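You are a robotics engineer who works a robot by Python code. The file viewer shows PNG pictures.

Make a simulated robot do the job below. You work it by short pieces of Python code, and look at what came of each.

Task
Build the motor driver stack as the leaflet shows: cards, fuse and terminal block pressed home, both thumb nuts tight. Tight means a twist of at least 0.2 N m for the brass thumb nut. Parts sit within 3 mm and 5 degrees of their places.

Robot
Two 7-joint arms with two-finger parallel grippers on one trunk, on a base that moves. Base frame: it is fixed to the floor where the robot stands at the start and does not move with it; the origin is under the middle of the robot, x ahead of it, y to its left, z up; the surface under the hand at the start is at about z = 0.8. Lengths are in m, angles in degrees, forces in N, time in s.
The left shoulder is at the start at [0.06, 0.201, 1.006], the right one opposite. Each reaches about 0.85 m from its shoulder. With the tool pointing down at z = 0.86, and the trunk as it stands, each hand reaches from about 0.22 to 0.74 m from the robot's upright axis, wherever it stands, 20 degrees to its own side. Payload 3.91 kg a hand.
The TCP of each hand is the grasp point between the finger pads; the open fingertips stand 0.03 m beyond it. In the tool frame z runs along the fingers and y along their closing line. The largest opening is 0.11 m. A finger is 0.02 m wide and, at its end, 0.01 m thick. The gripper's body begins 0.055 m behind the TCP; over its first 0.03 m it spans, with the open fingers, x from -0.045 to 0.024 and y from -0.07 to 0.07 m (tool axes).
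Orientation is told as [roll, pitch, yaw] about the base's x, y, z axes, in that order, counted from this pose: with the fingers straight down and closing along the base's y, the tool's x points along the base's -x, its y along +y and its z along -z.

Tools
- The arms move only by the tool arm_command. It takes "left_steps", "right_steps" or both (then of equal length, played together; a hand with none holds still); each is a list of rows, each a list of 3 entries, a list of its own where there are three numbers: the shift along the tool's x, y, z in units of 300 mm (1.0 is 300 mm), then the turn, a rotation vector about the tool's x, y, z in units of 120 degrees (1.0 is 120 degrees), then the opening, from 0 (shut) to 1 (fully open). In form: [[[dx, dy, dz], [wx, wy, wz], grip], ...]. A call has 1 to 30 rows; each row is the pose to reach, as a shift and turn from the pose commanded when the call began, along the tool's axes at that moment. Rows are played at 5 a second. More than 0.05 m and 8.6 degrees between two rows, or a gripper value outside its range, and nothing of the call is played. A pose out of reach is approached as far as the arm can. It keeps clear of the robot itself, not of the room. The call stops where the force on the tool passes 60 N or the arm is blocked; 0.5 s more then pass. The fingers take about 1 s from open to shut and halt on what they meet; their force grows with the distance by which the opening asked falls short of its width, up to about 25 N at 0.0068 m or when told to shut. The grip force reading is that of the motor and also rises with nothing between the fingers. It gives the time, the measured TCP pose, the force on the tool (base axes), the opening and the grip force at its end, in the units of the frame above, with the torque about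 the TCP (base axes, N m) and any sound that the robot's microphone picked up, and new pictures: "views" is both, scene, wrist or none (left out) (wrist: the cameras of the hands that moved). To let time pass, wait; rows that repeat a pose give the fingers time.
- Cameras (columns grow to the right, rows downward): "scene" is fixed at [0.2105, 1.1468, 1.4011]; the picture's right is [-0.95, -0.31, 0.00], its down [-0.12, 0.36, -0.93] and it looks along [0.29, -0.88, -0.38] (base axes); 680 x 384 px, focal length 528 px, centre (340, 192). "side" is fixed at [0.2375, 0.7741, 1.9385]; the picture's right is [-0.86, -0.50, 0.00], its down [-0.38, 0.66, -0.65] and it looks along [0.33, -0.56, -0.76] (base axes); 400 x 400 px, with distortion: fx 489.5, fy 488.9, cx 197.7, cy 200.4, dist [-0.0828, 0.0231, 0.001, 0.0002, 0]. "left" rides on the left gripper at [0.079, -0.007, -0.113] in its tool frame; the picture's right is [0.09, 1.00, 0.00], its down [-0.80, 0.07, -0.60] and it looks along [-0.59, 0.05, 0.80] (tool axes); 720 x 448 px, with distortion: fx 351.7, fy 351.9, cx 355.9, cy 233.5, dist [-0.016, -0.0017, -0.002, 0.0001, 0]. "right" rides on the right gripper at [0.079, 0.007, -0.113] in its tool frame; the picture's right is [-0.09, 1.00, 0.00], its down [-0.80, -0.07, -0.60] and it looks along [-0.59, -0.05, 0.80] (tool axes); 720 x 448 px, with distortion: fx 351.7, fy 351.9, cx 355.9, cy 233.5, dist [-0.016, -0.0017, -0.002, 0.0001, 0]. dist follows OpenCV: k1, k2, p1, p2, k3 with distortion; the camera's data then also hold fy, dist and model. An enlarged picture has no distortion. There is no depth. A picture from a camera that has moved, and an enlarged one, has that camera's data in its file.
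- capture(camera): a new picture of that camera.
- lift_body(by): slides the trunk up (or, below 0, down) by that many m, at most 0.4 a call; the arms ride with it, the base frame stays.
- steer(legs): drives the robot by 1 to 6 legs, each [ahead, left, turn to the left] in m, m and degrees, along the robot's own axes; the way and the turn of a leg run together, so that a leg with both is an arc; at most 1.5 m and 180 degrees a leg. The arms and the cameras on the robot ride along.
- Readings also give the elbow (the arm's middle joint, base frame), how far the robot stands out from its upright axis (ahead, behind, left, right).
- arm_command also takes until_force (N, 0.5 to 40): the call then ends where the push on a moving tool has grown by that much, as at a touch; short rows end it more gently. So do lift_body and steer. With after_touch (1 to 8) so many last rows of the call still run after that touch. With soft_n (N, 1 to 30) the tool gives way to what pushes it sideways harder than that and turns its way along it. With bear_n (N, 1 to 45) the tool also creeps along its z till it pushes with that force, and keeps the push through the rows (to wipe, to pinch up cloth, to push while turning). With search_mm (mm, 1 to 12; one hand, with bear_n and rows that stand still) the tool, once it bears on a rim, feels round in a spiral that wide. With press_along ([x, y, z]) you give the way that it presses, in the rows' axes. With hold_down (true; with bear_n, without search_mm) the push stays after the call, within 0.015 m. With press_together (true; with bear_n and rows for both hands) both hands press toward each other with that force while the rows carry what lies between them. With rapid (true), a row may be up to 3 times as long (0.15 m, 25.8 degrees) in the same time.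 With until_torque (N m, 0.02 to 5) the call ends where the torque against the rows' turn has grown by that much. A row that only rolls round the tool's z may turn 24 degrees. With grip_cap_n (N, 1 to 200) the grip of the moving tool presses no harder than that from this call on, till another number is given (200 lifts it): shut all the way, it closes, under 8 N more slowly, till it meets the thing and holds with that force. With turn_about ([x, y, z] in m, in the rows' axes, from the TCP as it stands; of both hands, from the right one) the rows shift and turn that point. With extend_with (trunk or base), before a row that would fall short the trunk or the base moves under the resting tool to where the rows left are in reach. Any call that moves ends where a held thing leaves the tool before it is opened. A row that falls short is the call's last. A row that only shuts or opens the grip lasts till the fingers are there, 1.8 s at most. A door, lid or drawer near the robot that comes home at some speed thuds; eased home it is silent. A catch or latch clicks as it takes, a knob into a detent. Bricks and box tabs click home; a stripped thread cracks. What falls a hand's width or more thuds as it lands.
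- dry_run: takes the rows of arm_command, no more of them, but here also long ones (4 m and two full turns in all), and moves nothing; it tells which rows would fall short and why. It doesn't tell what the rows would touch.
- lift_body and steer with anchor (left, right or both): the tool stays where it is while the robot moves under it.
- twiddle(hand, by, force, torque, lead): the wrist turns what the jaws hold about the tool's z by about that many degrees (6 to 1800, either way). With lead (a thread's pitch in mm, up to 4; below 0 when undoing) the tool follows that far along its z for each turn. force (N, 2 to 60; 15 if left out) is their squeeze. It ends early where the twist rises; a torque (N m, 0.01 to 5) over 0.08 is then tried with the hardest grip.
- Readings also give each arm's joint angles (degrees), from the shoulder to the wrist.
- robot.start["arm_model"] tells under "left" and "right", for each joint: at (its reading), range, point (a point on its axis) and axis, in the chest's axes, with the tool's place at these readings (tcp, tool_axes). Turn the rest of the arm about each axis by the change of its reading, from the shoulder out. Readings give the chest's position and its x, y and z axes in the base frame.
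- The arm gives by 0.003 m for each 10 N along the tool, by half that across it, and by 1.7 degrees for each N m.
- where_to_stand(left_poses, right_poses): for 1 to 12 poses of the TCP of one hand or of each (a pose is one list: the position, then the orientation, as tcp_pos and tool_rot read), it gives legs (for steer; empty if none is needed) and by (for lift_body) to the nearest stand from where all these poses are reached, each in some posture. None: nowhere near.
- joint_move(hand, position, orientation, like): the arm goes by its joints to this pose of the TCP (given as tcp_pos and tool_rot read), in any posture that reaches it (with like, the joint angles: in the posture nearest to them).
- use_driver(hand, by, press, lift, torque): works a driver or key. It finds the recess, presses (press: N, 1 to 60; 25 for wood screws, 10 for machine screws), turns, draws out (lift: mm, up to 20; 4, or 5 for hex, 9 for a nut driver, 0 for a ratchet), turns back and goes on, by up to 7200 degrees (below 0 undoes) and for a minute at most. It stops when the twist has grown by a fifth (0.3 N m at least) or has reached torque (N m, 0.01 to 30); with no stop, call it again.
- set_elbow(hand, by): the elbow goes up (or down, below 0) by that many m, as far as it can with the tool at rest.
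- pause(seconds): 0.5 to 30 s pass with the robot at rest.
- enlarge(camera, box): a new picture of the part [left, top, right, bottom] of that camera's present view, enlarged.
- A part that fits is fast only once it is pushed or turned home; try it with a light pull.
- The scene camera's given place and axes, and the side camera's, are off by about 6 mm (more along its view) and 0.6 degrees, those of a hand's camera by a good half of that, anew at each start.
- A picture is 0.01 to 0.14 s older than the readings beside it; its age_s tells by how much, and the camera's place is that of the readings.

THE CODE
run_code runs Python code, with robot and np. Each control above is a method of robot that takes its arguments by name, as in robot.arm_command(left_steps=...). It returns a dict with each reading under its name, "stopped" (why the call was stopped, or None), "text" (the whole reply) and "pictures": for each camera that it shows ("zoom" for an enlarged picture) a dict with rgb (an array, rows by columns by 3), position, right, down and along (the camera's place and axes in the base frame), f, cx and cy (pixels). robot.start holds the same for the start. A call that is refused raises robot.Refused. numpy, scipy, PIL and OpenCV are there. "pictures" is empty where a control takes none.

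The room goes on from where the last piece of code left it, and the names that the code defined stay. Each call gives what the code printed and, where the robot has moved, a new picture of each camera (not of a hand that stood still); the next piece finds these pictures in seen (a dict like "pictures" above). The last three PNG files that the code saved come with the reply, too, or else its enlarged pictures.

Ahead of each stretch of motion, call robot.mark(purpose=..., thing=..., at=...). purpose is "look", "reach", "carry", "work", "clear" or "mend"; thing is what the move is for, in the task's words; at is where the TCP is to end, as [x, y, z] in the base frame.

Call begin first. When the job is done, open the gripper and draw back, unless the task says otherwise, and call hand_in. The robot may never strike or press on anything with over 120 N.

Request:
begin()

```text
The code runs in /workdir/runs/start0.
t: 0.0
left_tcp_pos: [0.3696, 0.2509, 1.1245]
left_tool_rot: [0.0, 0.1, 0.1]
left_contact_force: [-0.5, -0.3, 0.4]
left_wrist_torque: [0.02, -0.01, 0.0]
left_opening: 0.11
left_finger_force: 0.1
left_joint angles: [-8.8, 0.5, 3.3, 92.7, -19.6, 91.1, 12.4]
left_elbow: [0.0606, 0.3158, 1.3241]
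right_tcp_pos: [0.3726, -0.0571, 1.128]
right_tool_rot: [0.0, 0.0, 0.0]
right_contact_force: [-0.8, 0.3, -0.7]
right_wrist_torque: [-0.01, -0.05, -0.01]
right_opening: 0.1101
right_finger_force: 0.1
right_joint angles: [-34.3, 15.8, 5.2, 86.4, -16.8, 90.9, 41.1]
right_elbow: [0.1367, -0.2644, 1.3293]
trunk travel left (down, up): [-0.45, 0.14]
robot x, y, heading: [-0.0035, 0.0007, -0.1]
stands out: [0.425, 0.287, 0.386, 0.339]
chest position: [0.0027, 0.0006, 1.0057]
chest axes: [[1.0, 0.0, -0.0012], [0.0, 1.0, -0.0004], [0.0012, 0.0004, 1.0]]
at 0 s; pictures: scene, right, left, side
```

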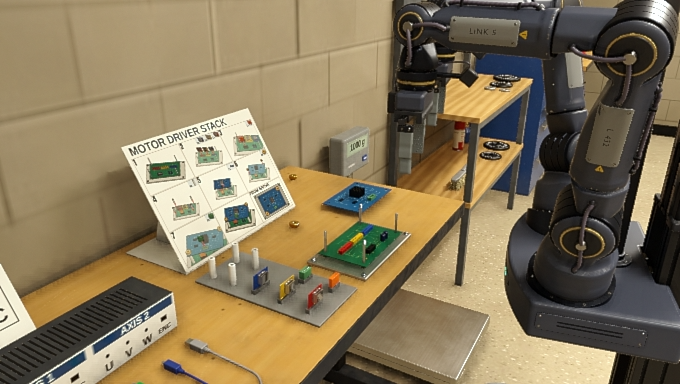

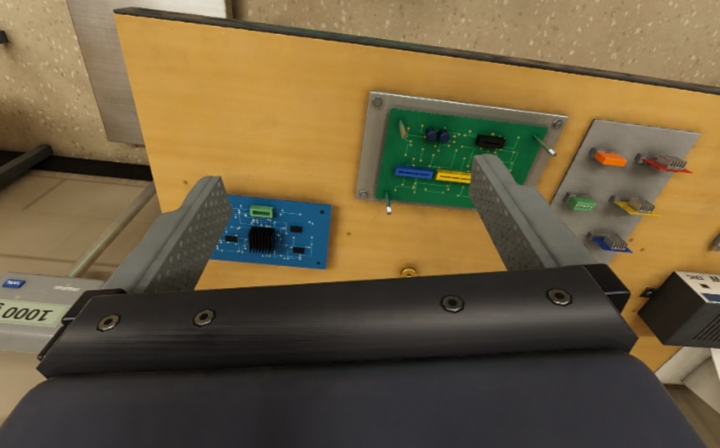

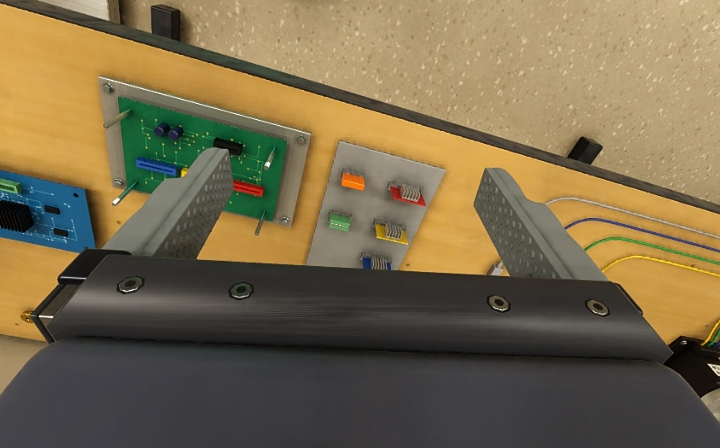

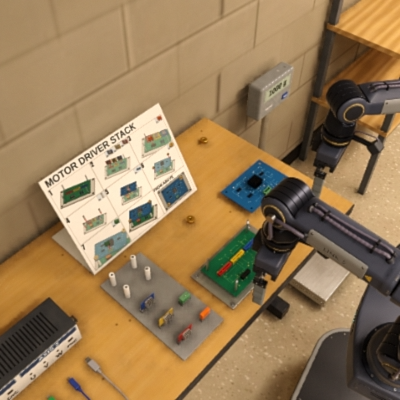

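```python
import numpy as np, cv2
from PIL import Image
print(robot.start.keys())
r=robot.enlarge(camera="scene", box=[115,100,305,280])
print(r['text'])
p=r['pictures']['zoom']
print({k:(v if k!='rgb' else v.shape) for k,v in p.items()})
Image.fromarray(p['rgb']).save('leaf.png')
print(robot.start['arm_model'])
```

```text
dict_keys(['stopped', 'text', 't', 'left_tcp_pos', 'left_tool_rot', 'left_contact_force', 'left_wrist_torque', 'left_opening', 'left_finger_force', 'left_joint angles', 'left_elbow', 'right_tcp_pos', 'right_tool_rot', 'right_contact_force', 'right_wrist_torque', 'right_opening', 'right_finger_force', 'right_joint angles', 'right_elbow', 'trunk travel left (down, up)', 'robot x, y, heading', 'stands out', 'chest position', 'chest axes', 'pictures', 'arm_model'])
2.13 times; it has an f, cx and cy of its own
{'position': array([0.2105, 1.1468, 1.4011]), 'right': array([-0.9507, -0.31  ,  0.    ]), 'down': array([-0.1163,  0.3566, -0.927 ]), 'along': array([ 0.2873, -0.8813, -0.3751]), 'f': 1125.4, 'cx': 617.3, 'cy': 196.3, 'age_s': 0.056, 'rgb': (384, 680, 3)}
{'left': {'at': [-8.75, 0.48, 3.3, 92.71, -19.63, 91.09, 12.41], 'range': [[-129.0, 129.0], [-84.0, 118.0], [-147.0, 147.0], [2.0, 152.0], [-164.0, 164.0], [-115.0, 115.0], [-172.0, 172.0]], 'point': [[0.0589, 0.1459, -0.1508], [0.0588, 0.201, 0.0004], [0.0595, 0.2356, 0.0957], [0.0612, 0.3164, 0.3181], [0.1587, 0.2949, 0.3201], [0.3658, 0.2493, 0.3244], [0.3659, 0.2493, 0.2544]], 'axis': [[-0.0012, 0.3425, 0.9395], [0.1526, 0.9286, -0.3383], [-0.0072, -0.3413, -0.9399], [0.2093, 0.9186, -0.3352], [-0.9764, 0.215, -0.0203], [0.215, 0.9766, 0.0008], [-0.0015, -0.0004, 1.0]], 'slides': [False, False, False, False, False, False, False], 'tcp': [0.3661, 0.2494, 0.1194], 'tool_axes': [[-1.0, 0.0001, -0.0015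], [0.0001, 1.0, 0.0005], [0.0015, 0.0004, -1.0]]}, 'right': {'at': [-34.31, 15.85, 5.2, 86.36, -16.77, 90.92, 41.13], 'range': [[-129.0, 129.0], [-84.0, 118.0], [-147.0, 147.0], [2.0, 152.0], [-164.0, 164.0], [-115.0, 115.0], [-172.0, 172.0]], 'point': [[0.0589, -0.1466, -0.1509], [0.0588, -0.2018, 0.0002], [0.0815, -0.2206, 0.0972], [0.1346, -0.2646, 0.3236], [0.2098, -0.1989, 0.3253], [0.3695, -0.0594, 0.329], [0.3696, -0.0593, 0.259]], 'axis': [[0.0012, 0.3433, -0.9392], [-0.5641, 0.7758, 0.2828], [0.2243, -0.1857, 0.9567], [-0.6338, 0.718, 0.288], [0.7531, 0.6577, 0.0174], [-0.6578, 0.7532, -0.0006], [0.0014, 0.0005, -1.0]], 'slides': [False, False, False, False, False, False, False], 'tcp': [0.3698, -0.0593, 0.124], 'tool_axes': [[-1.0, 0.0, -0.0014], [0.0, 1.0, 0.0005], [0.0014, 0.0005, -1.0]]}}
at 0 s; pictures: leaf.png
```

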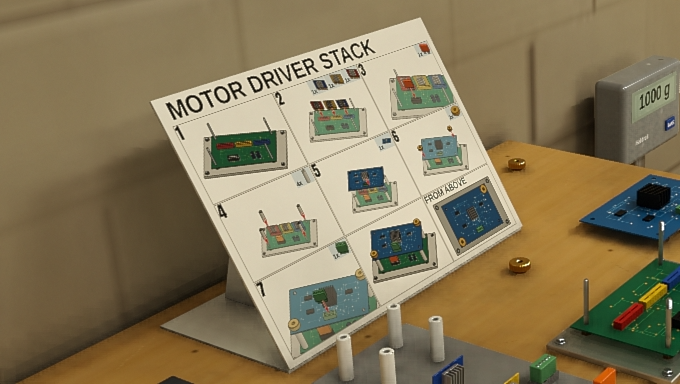

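```python
def zoom(cam, box, name=None):
    r=robot.enlarge(camera=cam, box=[float(b) for b in box])
    p=r['pictures']['zoom']
    if name: Image.fromarray(p['rgb']).save(name)
    return p
# mosaic of whole leaflet at 6x then rectify
def mosaic(cam, box, W, H, s=6):
    l,t,r_,b=box
    w=W/s; h=H/s
    out=np.zeros((int((b-t)*s),int((r_-l)*s),3),np.uint8)
    y=t
    while y<b:
        x=l
        while x<r_:
            p=zoom(cam,[x,y,x+w,y+h])
            base=robot.start['pictures'][cam]
            sc=p['f']/base['f']
            # offset
            ox=base['cx']-p['cx']/sc; oy=base['cy']-p['cy']/sc
            M=np.array([[s/sc,0,(ox-l)*s],[0,s/sc,(oy-t)*s]])
            wimg=cv2.warpAffine(p['rgb'],M,(out.shape[1],out.shape[0]),flags=cv2.INTER_CUBIC)
            m=cv2.warpAffine(np.ones(p['rgb'].shape[:2],np.uint8)*255,M,(out.shape[1],out.shape[0]))>250
            out[m]=wimg[m]
            x+=w-2
        y+=h-2
    return out
mo=mosaic('scene',[115,100,305,280],680,384)
Image.fromarray(mo).save('leaf_mos.png')
print(mo.shape)
```

```text
(1080, 1140, 3)
at 0 s; pictures: leaf_mos.png
```

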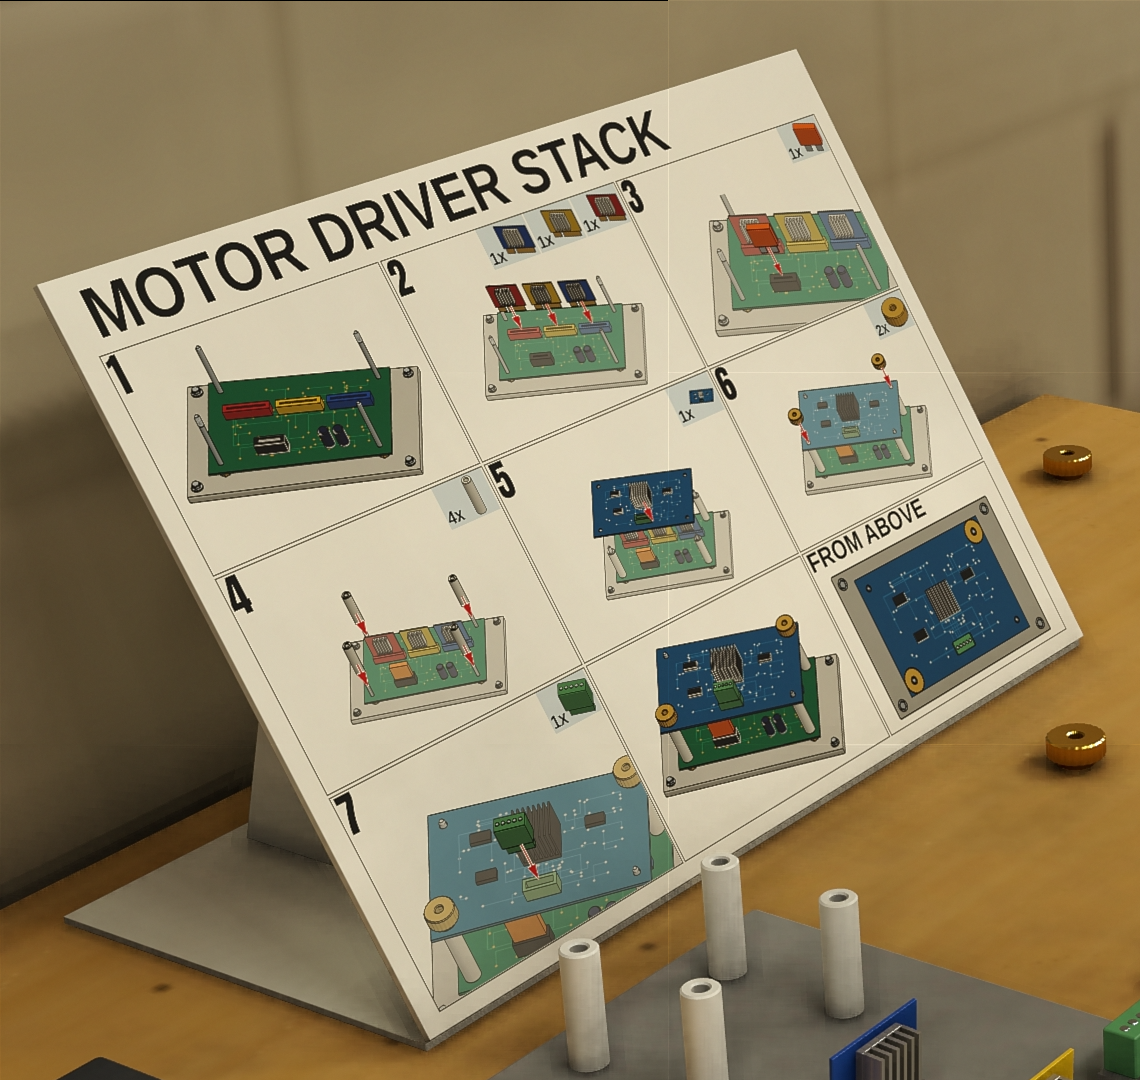

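```python
src=np.float32([[38,287],[797,50],[1081,637],[431,1043]])
Wd,Hd=1800,1300
H=cv2.getPerspectiveTransform(src,np.float32([[0,0],[Wd,0],[Wd,Hd],[0,Hd]]))
rect=cv2.warpPerspective(mo,H,(Wd,Hd),flags=cv2.INTER_CUBIC)
Image.fromarray(rect).save('rect.png')
mo2=mosaic('scene',[185,160,425,335],680,384)
Image.fromarray(mo2).save('parts.png')
mo3=mosaic('side',[90,125,310,370],400,400,s=6)
Image.fromarray(mo3).save('parts_side.png')
```

```text
at 0 s; pictures: rect.png, parts.png, parts_side.png
```

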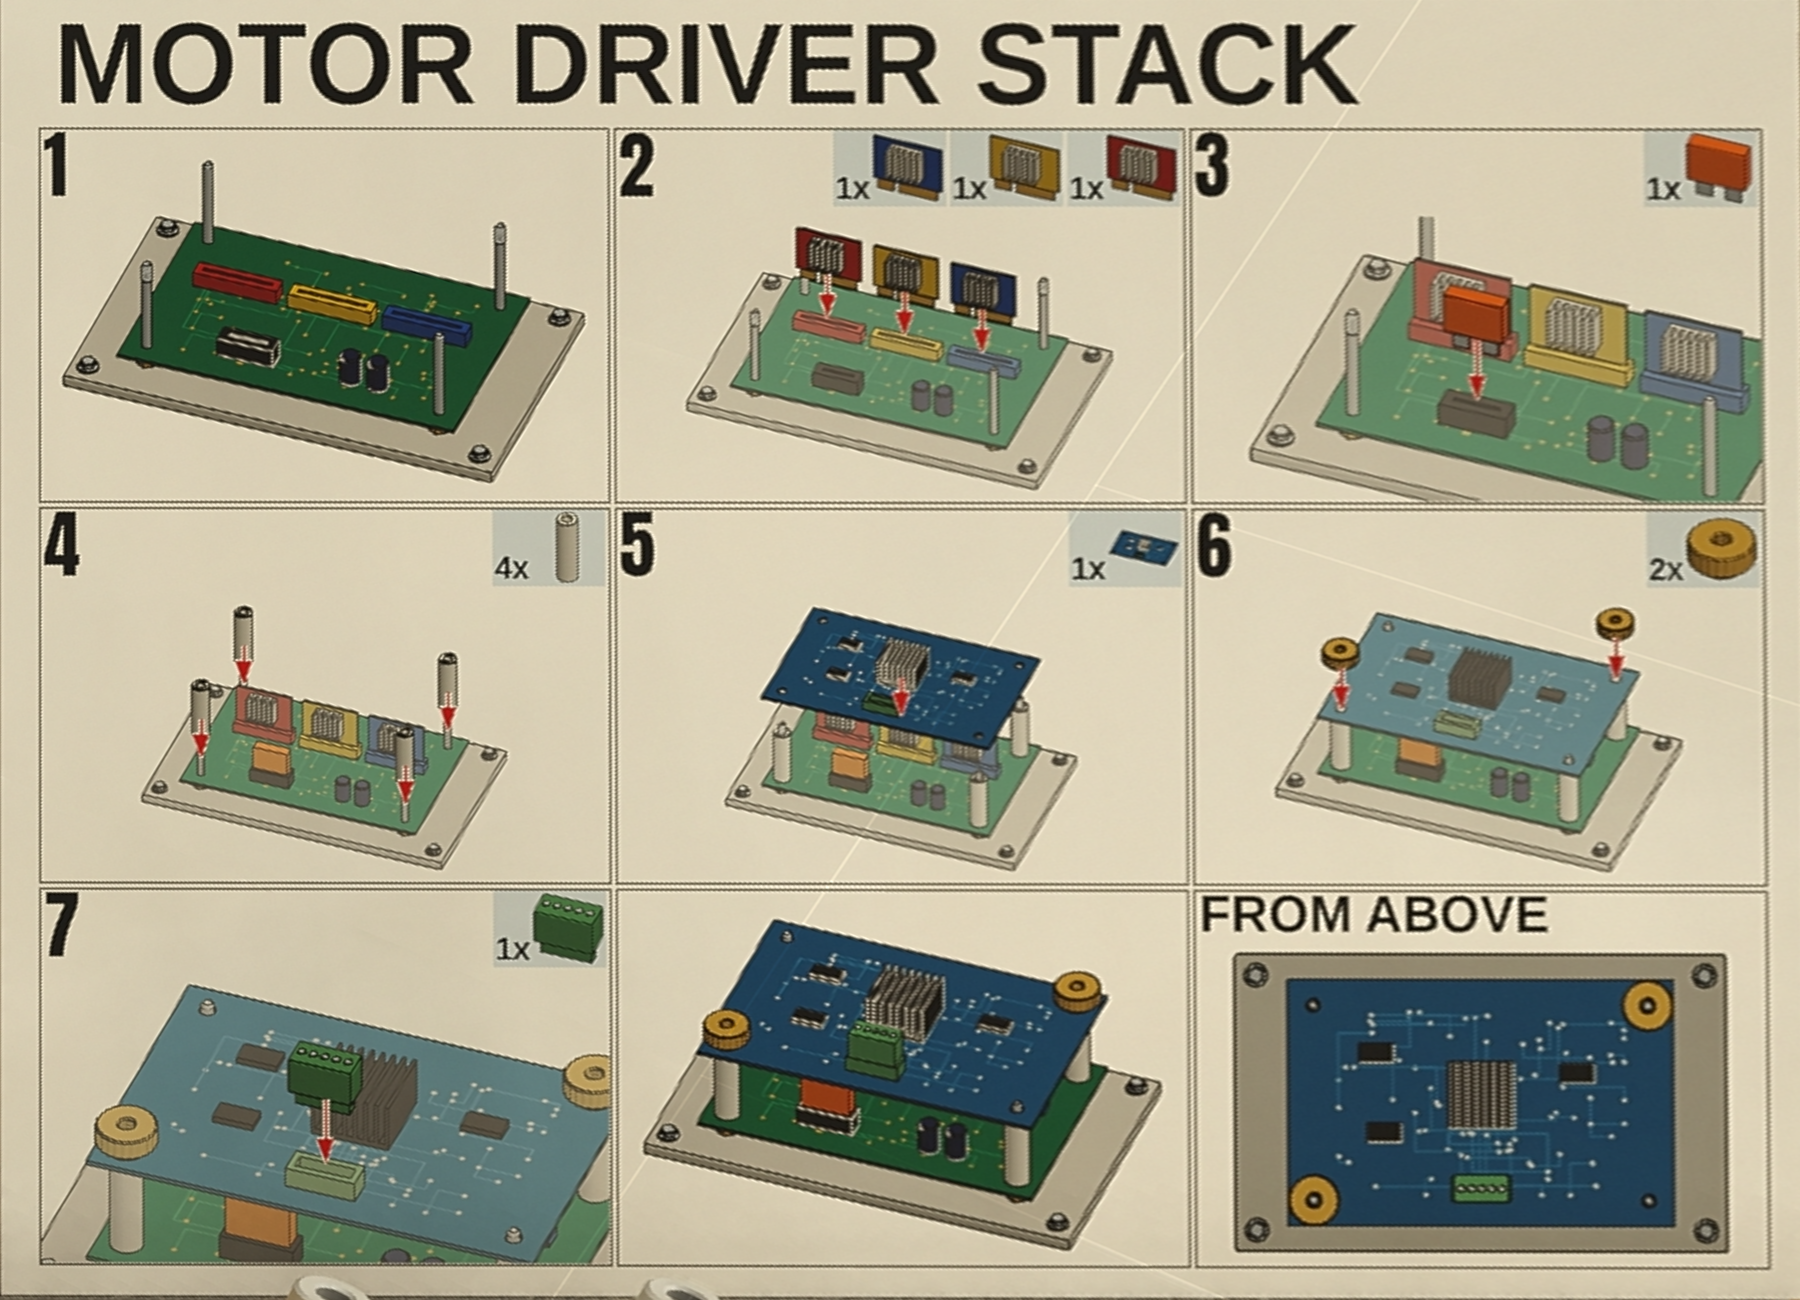

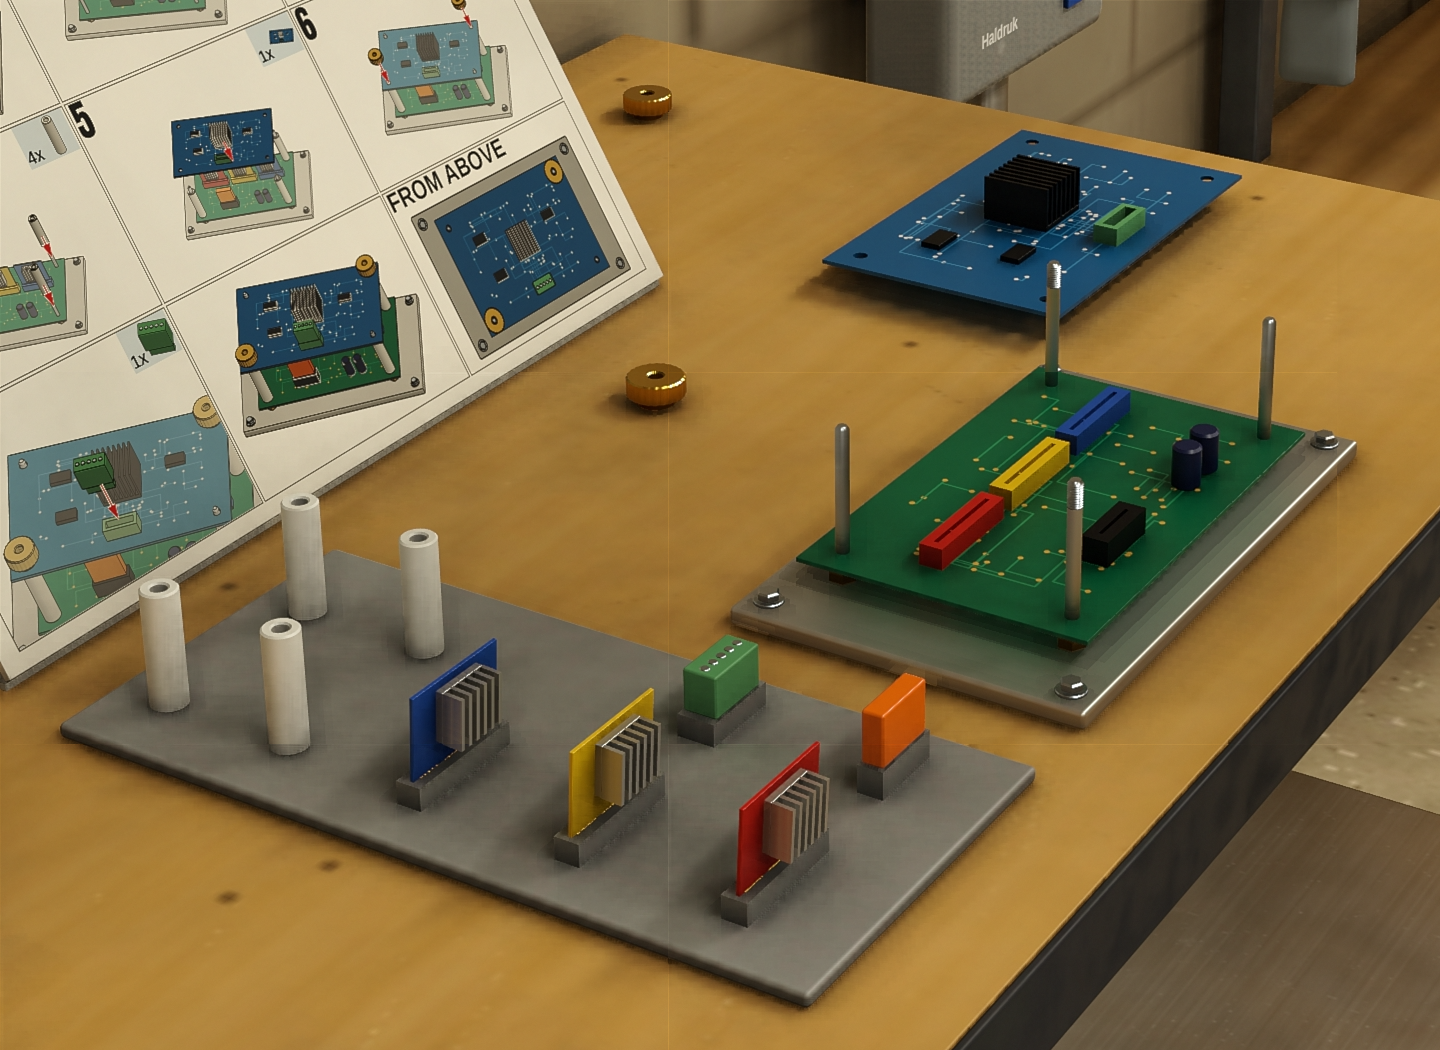

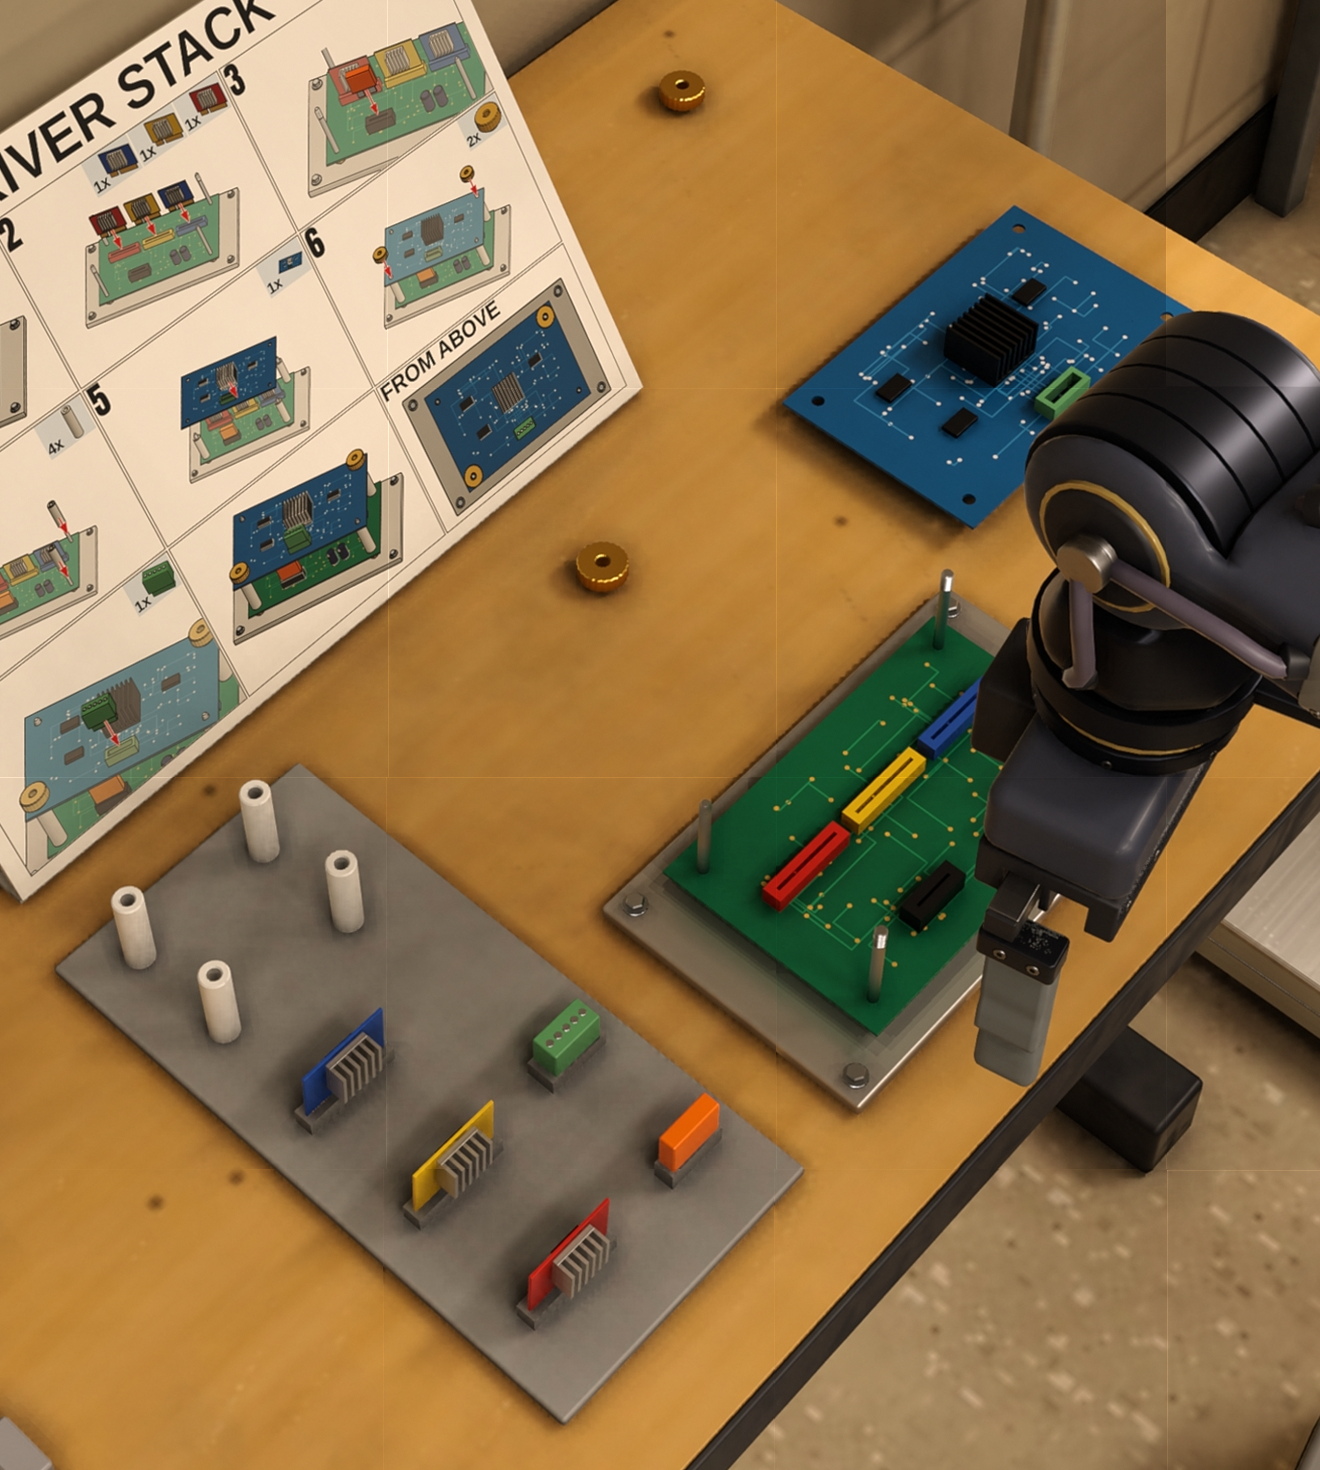

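```python
for c in ['scene','side','left','right']:
    p=robot.start['pictures'][c]
    print(c,{k:(v if k!='rgb' else v.shape) for k,v in p.items()})
SZ={'scene':(680,384),'side':(400,400),'left':(720,448),'right':(720,448)}
def mosaic(cam, box, s=6, name=None):
    W,H=SZ[cam]
    base=robot.start['pictures'][cam]
    l,t,r_,b=box
    w=W/s; h=H/s
    out=np.zeros((int((b-t)*s),int((r_-l)*s),3),np.uint8)
    F=base['f']*s; CX=(base['cx']-l)*s; CY=(base['cy']-t)*s
    y=t-1
    while y<b:
        x=l-1
        while x<r_:
            x0=min(max(x,0),W-w); y0=min(max(y,0),H-h)
            p=zoom(cam,[x0,y0,x0+w,y0+h])
            k=F/p['f']
            M=np.array([[k,0,CX-k*p['cx']],[0,k,CY-k*p['cy']]])
            wimg=cv2.warpAffine(p['rgb'],M,(out.shape[1],out.shape[0]),flags=cv2.INTER_CUBIC,borderMode=cv2.BORDER_REPLICATE)
            m=cv2.warpAffine(np.ones(p['rgb'].shape[:2],np.uint8)*255,M,(out.shape[1],out.shape[0]))>250
            out[m]=wimg[m]
            x+=w-5
        y+=h-5
    v=dict(rgb=out,position=np.array(p['position']),right=np.array(p['right']),down=np.array(p['down']),along=np.array(p['along']),f=F,cx=CX,cy=CY,cam=cam)
    if name: Image.fromarray(out).save(name)
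    return v
L0=mosaic('left',[90,65,450,280],s=4,name='L0.png')
R0=mosaic('right',[345,80,705,290],s=4,name='R0.png')
R0b=mosaic('right',[190,170,430,290],s=5,name='R0b.png')
```

```text
scene {'position': array([0.2105, 1.1468, 1.4011]), 'right': array([-0.9507, -0.31  ,  0.    ]), 'down': array([-0.1163,  0.3566, -0.927 ]), 'along': array([ 0.2873, -0.8813, -0.3751]), 'f': 527.5, 'cx': 340.0, 'cy': 192.0, 'age_s': 0.056, 'rgb': (384, 680, 3)}
side {'position': array([0.2375, 0.7741, 1.9385]), 'right': array([-0.8637, -0.504 ,  0.    ]), 'down': array([-0.383 ,  0.6564, -0.6499]), 'along': array([ 0.3275, -0.5614, -0.76  ]), 'f': 489.5, 'cx': 197.7, 'cy': 200.4, 'fy': 488.9, 'dist': array([-0.0828,  0.0231,  0.001 ,  0.0002,  0.    ]), 'model': 'radial', 'age_s': 0.047, 'rgb': (400, 400, 3)}
left {'position': array([0.2908, 0.2434, 1.2374]), 'right': array([-8.690e-02,  9.962e-01, -8.000e-04]), 'down': array([0.8016, 0.0704, 0.5938]), 'along': array([ 0.5916,  0.051 , -0.8046]), 'f': 351.7, 'cx': 355.9, 'cy': 233.5, 'fy': 351.9, 'dist': array([-0.016 , -0.0017, -0.002 ,  0.0001,  0.    ]), 'model': 'radial', 'age_s': 0.04, 'rgb': (448, 720, 3)}
right {'position': array([ 0.2953, -0.0517,  1.2423]), 'right': array([8.94e-02, 9.96e-01, 1.00e-04]), 'down': array([ 0.8018, -0.072 ,  0.5932]), 'along': array([ 0.5908, -0.053 , -0.805 ]), 'f': 351.7, 'cx': 355.9, 'cy': 233.5, 'fy': 351.9, 'dist': array([-0.016 , -0.0017, -0.002 ,  0.0001,  0.    ]), 'model': 'radial', 'age_s': 0.035, 'rgb': (448, 720, 3)}
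at 0 s; pictures: L0.png, R0.png, R0b.png
```

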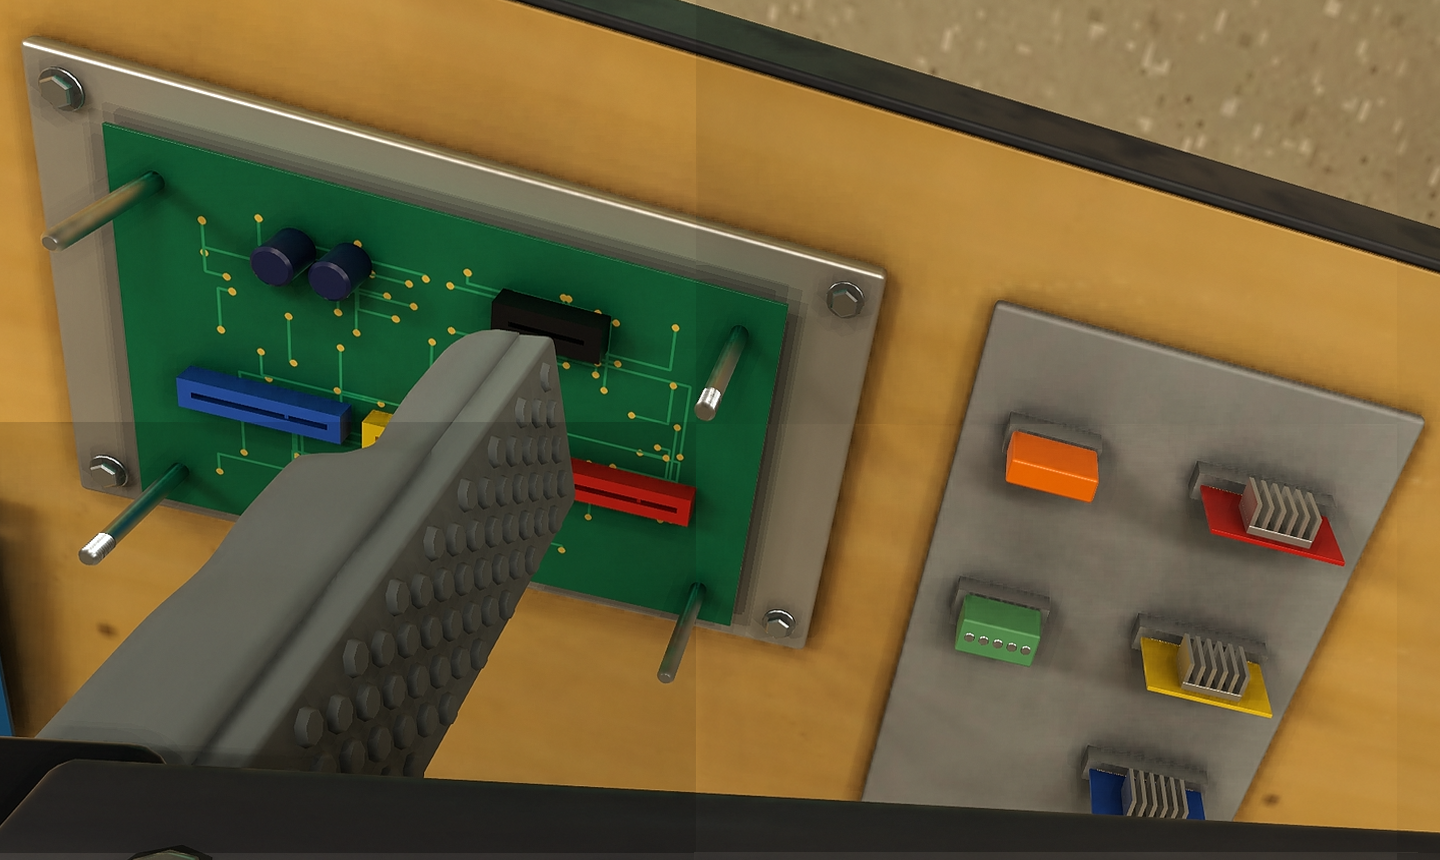

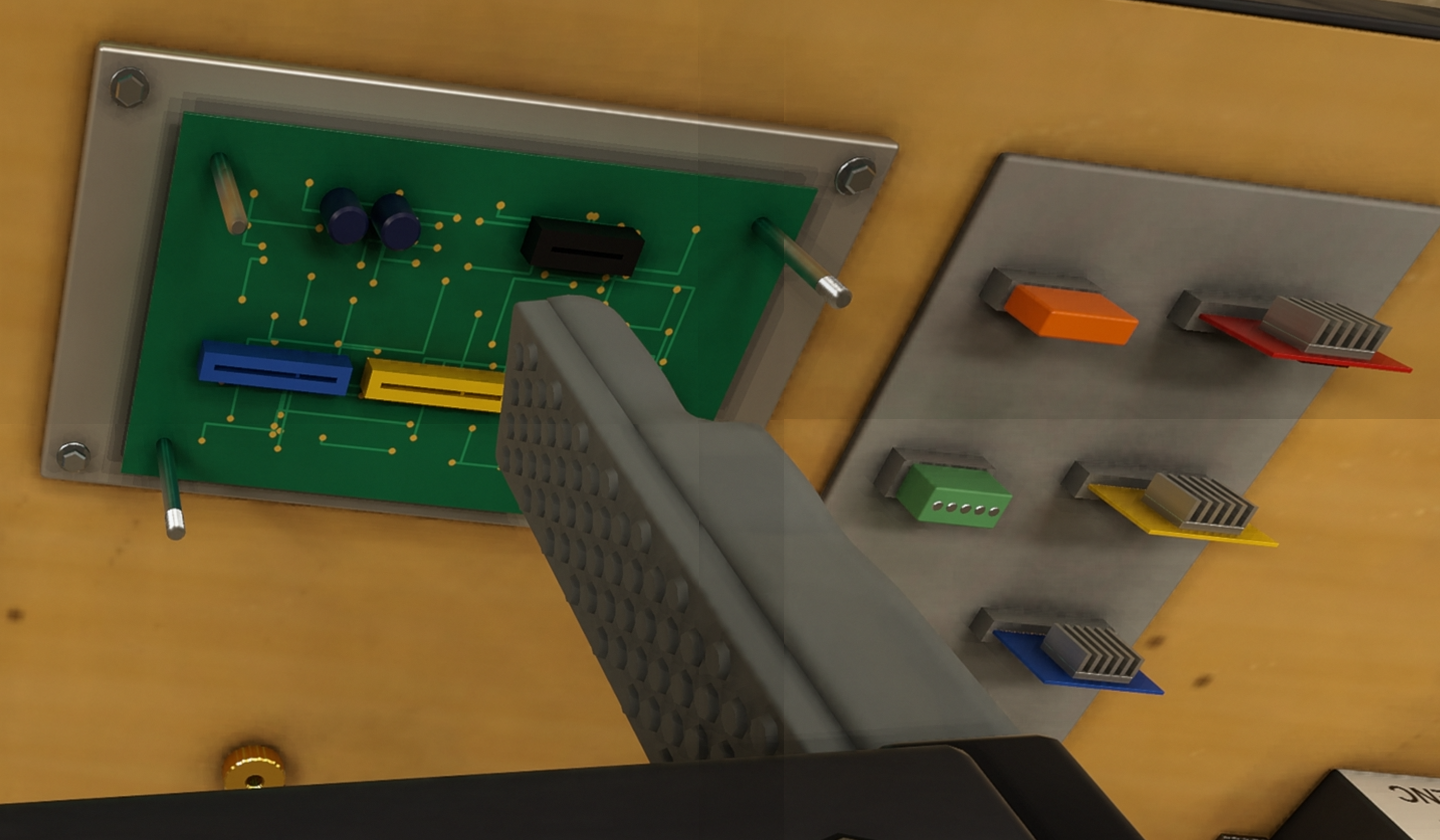

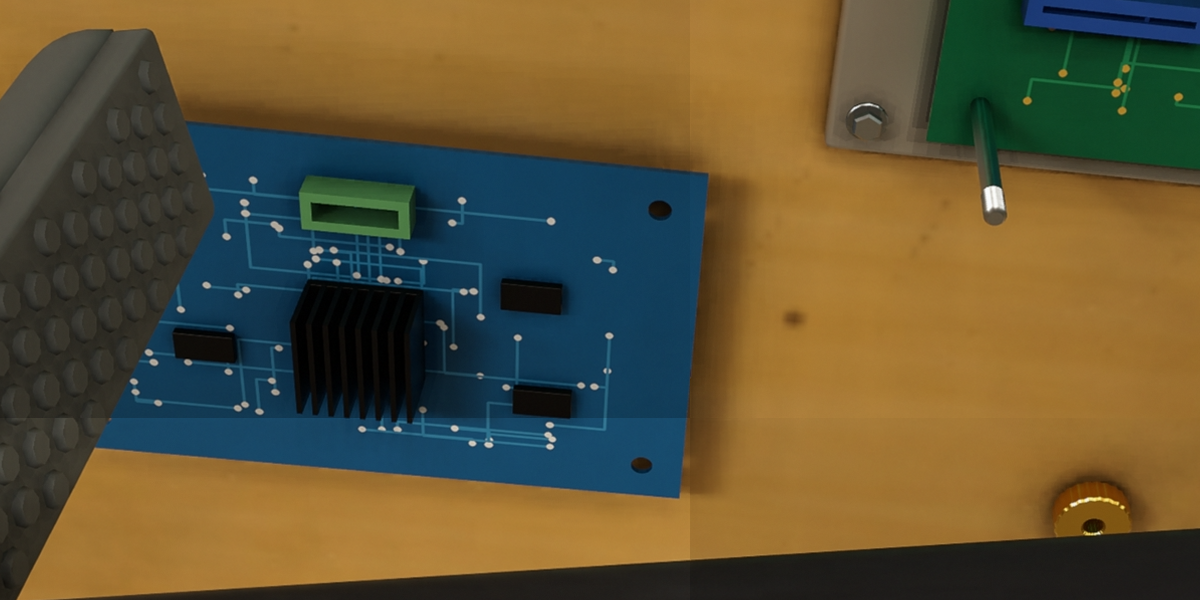

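```python
from scipy.spatial.transform import Rotation as Rot
from scipy.optimize import least_squares
np.set_printoptions(precision=4,suppress=True,linewidth=160)
def mkview(cam,img,l,t,s):
    b=robot.start['pictures'][cam]
    return dict(rgb=img,position=np.array(b['position']),right=np.array(b['right']),down=np.array(b['down']),along=np.array(b['along']),f=b['f']*s,cx=(b['cx']-l)*s,cy=(b['cy']-t)*s,cam=cam)
S0=mkview('scene',mo2,185,160,6); D0=mkview('side',mo3,90,125,6)
def camR(v):
    R=np.stack([v['right'],v['down'],v['along']],1)
    U,_,Vt=np.linalg.svd(R); return U@Vt
def proj(v,P,d=None):
    R=camR(v); c=v['position']
    if d is not None:
        c=c+R@d[:3]; R=R@Rot.from_rotvec(d[3:6]).as_matrix()
    q=(np.asarray(P)-c)@R
    return np.stack([v['cx']+v['f']*q[...,0]/q[...,2], v['cy']+v['f']*q[...,1]/q[...,2]],-1)
def ray(v,uv,d=None):
    R=camR(v); c=v['position']
    if d is not None:
        c=c+R@d[:3]; R=R@Rot.from_rotvec(d[3:6]).as_matrix()
    w=R@np.array([(uv[0]-v['cx'])/v['f'],(uv[1]-v['cy'])/v['f'],1.])
    return c,w/np.linalg.norm(w)
def onz(v,uv,z,d=None):
    c,w=ray(v,uv,d); return c+w*(z-c[2])/w[2]
def tri(rs):
    A=np.zeros((3,3));b=np.zeros(3)
    for c,w in rs:
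        M=np.eye(3)-np.outer(w,w);A+=M;b+=M@c
    return np.linalg.solve(A,b)
V={'S':S0,'D':D0,'L':L0,'R':R0,'Rb':R0b}
obs={
'gA':{'S':(797,558),'D':(665,872),'L':(730,626)},
'gB':{'R':(122,472),'Rb':(927,140)},
'gC':{'S':(1087,639),'D':(878,1034),'L':(788,305),'R':(818,189)},
'gD':{'S':(1305,432),'L':(104,124),'R':(183,112)},
'tA':{'S':(842,426),'D':(706,803),'L':(666,676)},
'tB':{'S':(1054,263),'D':(947,572),'L':(89,556),'R':(176,532)},
'tC':{'S':(1076,480),'D':(881,930),'L':(705,411),'R':(843,298)},
'tD':{'S':(1270,319),'L':(51,242),'R':(238,227)},
'redTL':{'S':(739,796),'D':(528,1276),'L':(1343,563),'R':(1411,371)},
'redTR':{'S':(819,742),'D':(608,1200),'L':(1211,532),'R':(1273,356)},
'yelTL':{'S':(571,752),'D':(412,1176),'L':(1271,715),'R':(1277,545)},
'yelTR':{'S':(653,689),'D':(492,1102),'L':(1147,689),'R':(1150,533)},
'bluTL':{'S':(411,698),'D':(302,1079),'R':(1164,693)},
'bluTR':{'S':(495,639),'D':(381,1009),'R':(1045,683)},
'term3':{'S':(722,655),'D':(566,1027),'L':(997,644),'R':(966,508)},
'fuseT':{'S':(894,694),'D':(689,1122),'L':(1052,479),'R':(1086,327)},
'nut1':{'S':(656,375),'D':(602,561),'R':(255,782),'Rb':(1093,527)},
'nut2':{'S':(647,94),'D':(682,85)},
'sp1':{'S':(160,588),'D':(128,899)},
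'sp2':{'S':(300,501),'D':(255,792)},
'sp3':{'S':(281,628),'D':(214,973)},
'sp4':{'S':(419,538),'D':(341,862)},
'hA':{'S':(860,255),'D':(818,401),'Rb':(641,465)},
'hB':{'S':(1032,142),'D':(1018,229)},
'hC':{'S':(1045,299),'D':(969,499),'Rb':(660,210)},
'hD':{'S':(1207,178),'D':(1167,317)},
'bA':{'S':(823,262),'D':(784,403),'Rb':(679,497)},
'bC':{'D':(974,526),'Rb':(708,173)},
'k1':{'S':(910,344),'D':(840,521),'R':(15,614),'Rb':(794,319)},
'k2':{'S':(329,865),'D':(236,1177),'R':(1156,641)},
'k3':{'S':(228,898),'D':(155,1202),'R':(1203,681),'L':(1271,800)},
'boltC':{'S':(1071,683),'D':(856,1073),'L':(844,301),'R':(858,178)},
'boltD':{'S':(1324,436),'L':(58,92),'R':(129,90)},
'boltA':{'S':(768,595),'D':(635,902),'L':(779,627)},
}
cams=['scene','side','left','right']
names=list(obs)
P0=np.array([tri([ray(V[k],uv) for k,uv in obs[n].items()]) for n in names])
def res(x):
    d={c:x[6*i:6*i+6] for i,c in enumerate(cams)}
    P=x[24:].reshape(-1,3); r=[]
    for j,n in enumerate(names):
        for k,uv in obs[n].items():
            r+=list((proj(V[k],P[j],d[V[k]['cam']])-uv)/1.5)
    for c in cams:
        k=1 if c in('scene','side') else 0.55
        r+=list(d[c][:3]/(0.004*k))+list(d[c][3:]/(np.radians(0.4)*k))
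    return np.array(r)
s=least_squares(res,np.r_[np.zeros(24),P0.ravel()],x_scale=1e-3)
DC={c:s.x[6*i:6*i+6] for i,c in enumerate(cams)}
PT=dict(zip(names,s.x[24:].reshape(-1,3)))
for c in cams: print(c,DC[c][:3]*1000,np.degrees(DC[c][3:]))
for n in names: print(n,PT[n],[np.round(proj(V[k],PT[n],DC[V[k]['cam']])-uv,1).tolist() for k,uv in obs[n].items()])
```

```text
scene [0. 0. 0.] [0. 0. 0.]
side [0. 0. 0.] [0. 0. 0.]
left [0. 0. 0.] [0. 0. 0.]
right [0. 0. 0.] [0. 0. 0.]
gA [0.5887 0.1508 0.818 ] [[-0.5, 5.2], [5.2, -7.9], [7.9, 1.7]]
gB [ 0.2953 -0.0517  1.2423] [[-0.2, 0.0], [0.3, 0.0]]
gC [0.468  0.1736 0.8155] [[-0.8, 8.9], [8.3, -7.7], [5.5, 7.1], [3.3, 0.3]]
gD [ 0.4274 -0.0221  0.817 ] [[1.7, -0.2], [2.1, -0.9], [-0.8, 3.3]]
tA [0.5735 0.1409 0.8713] [[-0.7, 5.9], [6.6, -7.1], [8.3, 4.2]]
tB [ 0.5403 -0.0297  0.8716] [[-2.4, 7.4], [8.8, -12.2], [10.1, -1.8], [6.9, 2.3]]
tC [0.4779 0.1586 0.8714] [[-2.4, 8.8], [8.8, -8.1], [6.2, 5.8], [4.1, 0.3]]
tD [ 0.4425 -0.0118  0.8707] [[0.9, -0.3], [1.8, 0.1], [-0.7, 1.2]]
redTL [0.5312 0.356  0.8458] [[1.5, 16.3], [9.6, -6.1], [-1.1, 13.9], [7.7, 0.0]]
redTR [0.5219 0.3117 0.8436] [[-2.9, 9.0], [6.8, -6.1], [1.2, 7.4], [4.9, -3.4]]
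yelTL [0.5956 0.3435 0.8438] [[-1.7, 10.7], [6.6, -4.5], [-1.5, 8.5], [5.7, -1.8]]
yelTR [0.5862 0.2984 0.844 ] [[-3.0, 8.9], [5.4, -6.8], [0.2, 5.1], [5.5, -2.8]]
bluTL [0.6602 0.3298 0.8449] [[-2.5, 8.3], [4.0, -7.0], [5.9, 1.3]]
bluTR [0.6508 0.2851 0.8445] [[-3.1, 8.1], [3.6, -8.4], [6.6, -0.8]]
term3 [0.5826 0.2451 0.8279] [[-2.5, 9.1], [6.4, -6.8], [1.3, 4.3], [4.5, -0.4]]
fuseT [0.5134 0.2593 0.8325] [[-1.7, 10.7], [8.0, -6.9], [1.9, 8.1], [5.0, -1.2]]
nut1 [0.7098 0.0021 0.8075] [[-2.0, 10.4], [5.8, -12.4], [3.8, -0.4], [5.6, 0.0]]
nut2 [ 0.8362 -0.292   0.8247] [[-0.2, -0.0], [0.2, 0.1]]
sp1 [0.7678 0.3054 0.8583] [[-0.3, -0.0], [0.2, 0.0]]
sp2 [0.7521 0.2334 0.8592] [[-0.3, -0.1], [0.3, 0.1]]
sp3 [0.7148 0.316  0.8576] [[-0.9, -0.1], [0.7, 0.2]]
sp4 [0.6991 0.2437 0.858 ] [[-1.6, -0.2], [1.3, 0.3]]
hA [ 0.6659 -0.1423  0.8112] [[-0.9, 9.7], [6.6, -12.6], [12.4, 0.1]]
hB [ 0.6234 -0.2822  0.8269] [[-2.0, -0.3], [1.8, 0.5]]
hC [ 0.5696 -0.1223  0.8106] [[-1.1, 9.4], [6.8, -11.7], [12.6, 1.1]]
hD [ 0.5289 -0.2637  0.8261] [[-2.4, -0.3], [2.2, 0.7]]
bA [ 0.6809 -0.1324  0.8103] [[-1.2, 8.5], [5.7, -12.0], [11.3, -1.4]]
bC [ 0.5648 -0.1116  0.7963] [[-1.4, -2.5], [1.5, -4.6]]
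k1 [ 0.6244 -0.0906  0.7935] [[-1.9, 10.5], [7.5, -12.4], [4.9, 1.1], [5.9, -0.1]]
k2 [0.6768 0.3626 0.7965] [[-1.4, 8.7], [3.6, -6.6], [5.1, 2.0]]
k3 [0.6993 0.3817 0.7878] [[12.7, 17.7], [17.2, -10.7], [-28.0, -11.3], [29.2, 35.6]]
boltC [0.4693 0.19   0.8061] [[-0.8, 9.2], [8.8, -7.8], [5.9, 7.8], [2.8, 0.2]]
boltD [ 0.4221 -0.0376  0.8088] [[2.0, -0.4], [2.9, -0.7], [-1.0, 3.5]]
boltA [0.5948 0.1664 0.8089] [[-0.6, 5.9], [5.9, -7.1], [6.8, 3.3]]
at 0 s; pictures: none, as the robot has not moved
```

```python
obs.pop('gB'); obs['k3'].pop('L')
names=list(obs)
P0=np.array([tri([ray(V[k],uv) for k,uv in obs[n].items()]) for n in names])
s=least_squares(res,np.r_[np.zeros(24),P0.ravel()],x_scale=1e-3)
DC={c:s.x[6*i:6*i+6] for i,c in enumerate(cams)}
PT=dict(zip(names,s.x[24:].reshape(-1,3)))
for c in cams: print(c,DC[c][:3]*1000,np.degrees(DC[c][3:]))
for n in names: print(n,PT[n],[np.round(proj(V[k],PT[n],DC[V[k]['cam']])-uv,1).tolist() for k,uv in obs[n].items()])
```

```text
scene [2.3409 1.3426 4.7653] [ 0.0258  0.0047 -0.2565]
side [ 2.3036  0.9691 -7.1233] [ 0.3004  0.1535 -0.2951]
left [-1.0558  1.4724  1.8155] [ 0.0866 -0.0481  0.5615]
right [ 1.0898 -0.5467 -0.472 ] [-0.0325  0.1337 -0.2208]
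gA [0.5863 0.1474 0.8189] [[-0.1, -1.1], [-1.7, -0.6], [0.2, -2.0]]
gC [0.4649 0.1723 0.8192] [[0.6, 0.0], [-0.7, 0.7], [-0.7, 0.5], [0.1, -0.2]]
gD [ 0.4257 -0.0204  0.8184] [[-0.5, -0.1], [-0.0, -0.8], [0.1, 0.4]]
tA [0.5712 0.1376 0.8719] [[0.2, 0.0], [-0.2, 0.5], [-0.3, 0.3]]
tB [ 0.537  -0.03    0.8747] [[-0.2, 0.4], [1.0, 0.5], [-0.0, 0.4], [-0.1, 0.4]]
tC [0.4748 0.1574 0.8748] [[-0.3, -0.1], [0.3, 0.7], [-0.3, 0.0], [0.1, 0.1]]
tD [ 0.4407 -0.0102  0.8719] [[-0.9, -0.8], [0.2, 0.5], [-0.3, -1.3]]
redTL [0.5278 0.3534 0.8487] [[2.9, 5.2], [2.6, -1.9], [-0.9, 3.9], [1.3, 2.2]]
redTR [0.5186 0.3096 0.8467] [[-1.7, -1.5], [-0.8, -0.7], [0.5, -1.4], [-0.2, -1.6]]
yelTL [0.5918 0.3412 0.8467] [[-0.2, -0.2], [0.8, 0.8], [0.3, 0.8], [-0.4, -0.2]]
yelTR [0.5825 0.2963 0.847 ] [[-1.4, -1.7], [-0.7, -0.7], [0.8, -1.5], [-0.3, -1.4]]
bluTL [0.6556 0.328  0.8471] [[0.1, -0.3], [0.0, 0.8], [-0.3, 0.4]]
bluTR [0.6464 0.2833 0.8468] [[-0.4, -0.7], [-0.6, -0.5], [0.1, -1.5]]
term3 [0.5787 0.2435 0.8312] [[-0.7, -1.0], [0.2, 0.5], [0.5, -1.0], [-0.4, 0.3]]
fuseT [0.51   0.2575 0.8359] [[-0.2, 0.7], [0.3, -0.4], [-0.6, 0.5], [0.5, -0.3]]
nut1 [0.7051 0.0027 0.812 ] [[-0.1, 0.6], [0.6, -0.8], [-0.2, -0.2], [0.5, 0.3]]
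nut2 [ 0.8441 -0.3171  0.8134] [[0.2, 0.0], [-0.2, -0.0]]
sp1 [0.769  0.2961 0.8515] [[0.2, 0.0], [-0.2, -0.1]]
sp2 [0.7538 0.2227 0.852 ] [[0.3, 0.1], [-0.4, -0.1]]
sp3 [0.7154 0.3069 0.8512] [[0.2, 0.0], [-0.2, -0.0]]
sp4 [0.7001 0.2332 0.8511] [[-0.2, -0.0], [0.3, 0.1]]
hA [ 0.6625 -0.1428  0.8151] [[0.4, 0.9], [0.3, -1.1], [0.4, 0.3]]
hB [ 0.6273 -0.3068  0.8167] [[-0.2, -0.0], [0.2, 0.1]]
hC [ 0.5664 -0.123   0.8148] [[0.8, 0.5], [-0.4, -0.6], [0.2, 0.2]]
hD [ 0.5311 -0.2877  0.8165] [[-0.1, -0.0], [0.1, 0.0]]
bA [ 0.6775 -0.1327  0.8143] [[-0.1, -0.5], [-0.7, -0.6], [0.1, -0.8]]
bC [ 0.5554 -0.1078  0.8146] [[0.8, 1.4], [-0.3, 0.9]]
k1 [ 0.6202 -0.0896  0.7989] [[0.0, 0.7], [0.8, -0.4], [0.2, 1.0], [0.0, -0.3]]
k2 [0.6719 0.3607 0.7989] [[0.8, 0.0], [-0.4, 0.8], [-0.3, 1.1]]
k3 [0.6945 0.3875 0.7988] [[0.2, -0.6], [-0.2, 1.2], [-0.5, 0.4]]
boltC [0.4661 0.1887 0.8099] [[0.6, -0.0], [-0.1, 0.2], [0.2, 0.7], [-0.2, -0.2]]
boltD [ 0.4203 -0.0358  0.8102] [[-0.1, -0.2], [0.2, -0.3], [-0.1, 0.2]]
boltA [0.5922 0.1631 0.8099] [[-0.1, -0.5], [-0.7, 0.1], [-0.1, -0.8]]
at 0 s; pictures: none, as the robot has not moved
```

```python
D1=mosaic('side',[200,150,400,400],s=4,name='D1.png')
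S1=mosaic('scene',[300,130,680,384],s=3,name='S1.png')
print(robot.where_to_stand(right_poses=[[0.844,-0.317,0.835,0,0,0],[0.475,0.157,0.9,0,0,0],[0.44,-0.01,0.9,0,0,0]], left_poses=[[0.769,0.296,0.87,0,0,0],[0.44,-0.01,0.9,0,0,0]]))
```

```text
{'stopped': None, 'text': 'legs: [[0.3, 0.075, 0.0]]\nby: -0.1', 'legs': [[0.3, 0.075, 0.0]], 'by': -0.1, 'pictures': {}}
at 0 s; pictures: scene, side, D1.png, S1.png
```

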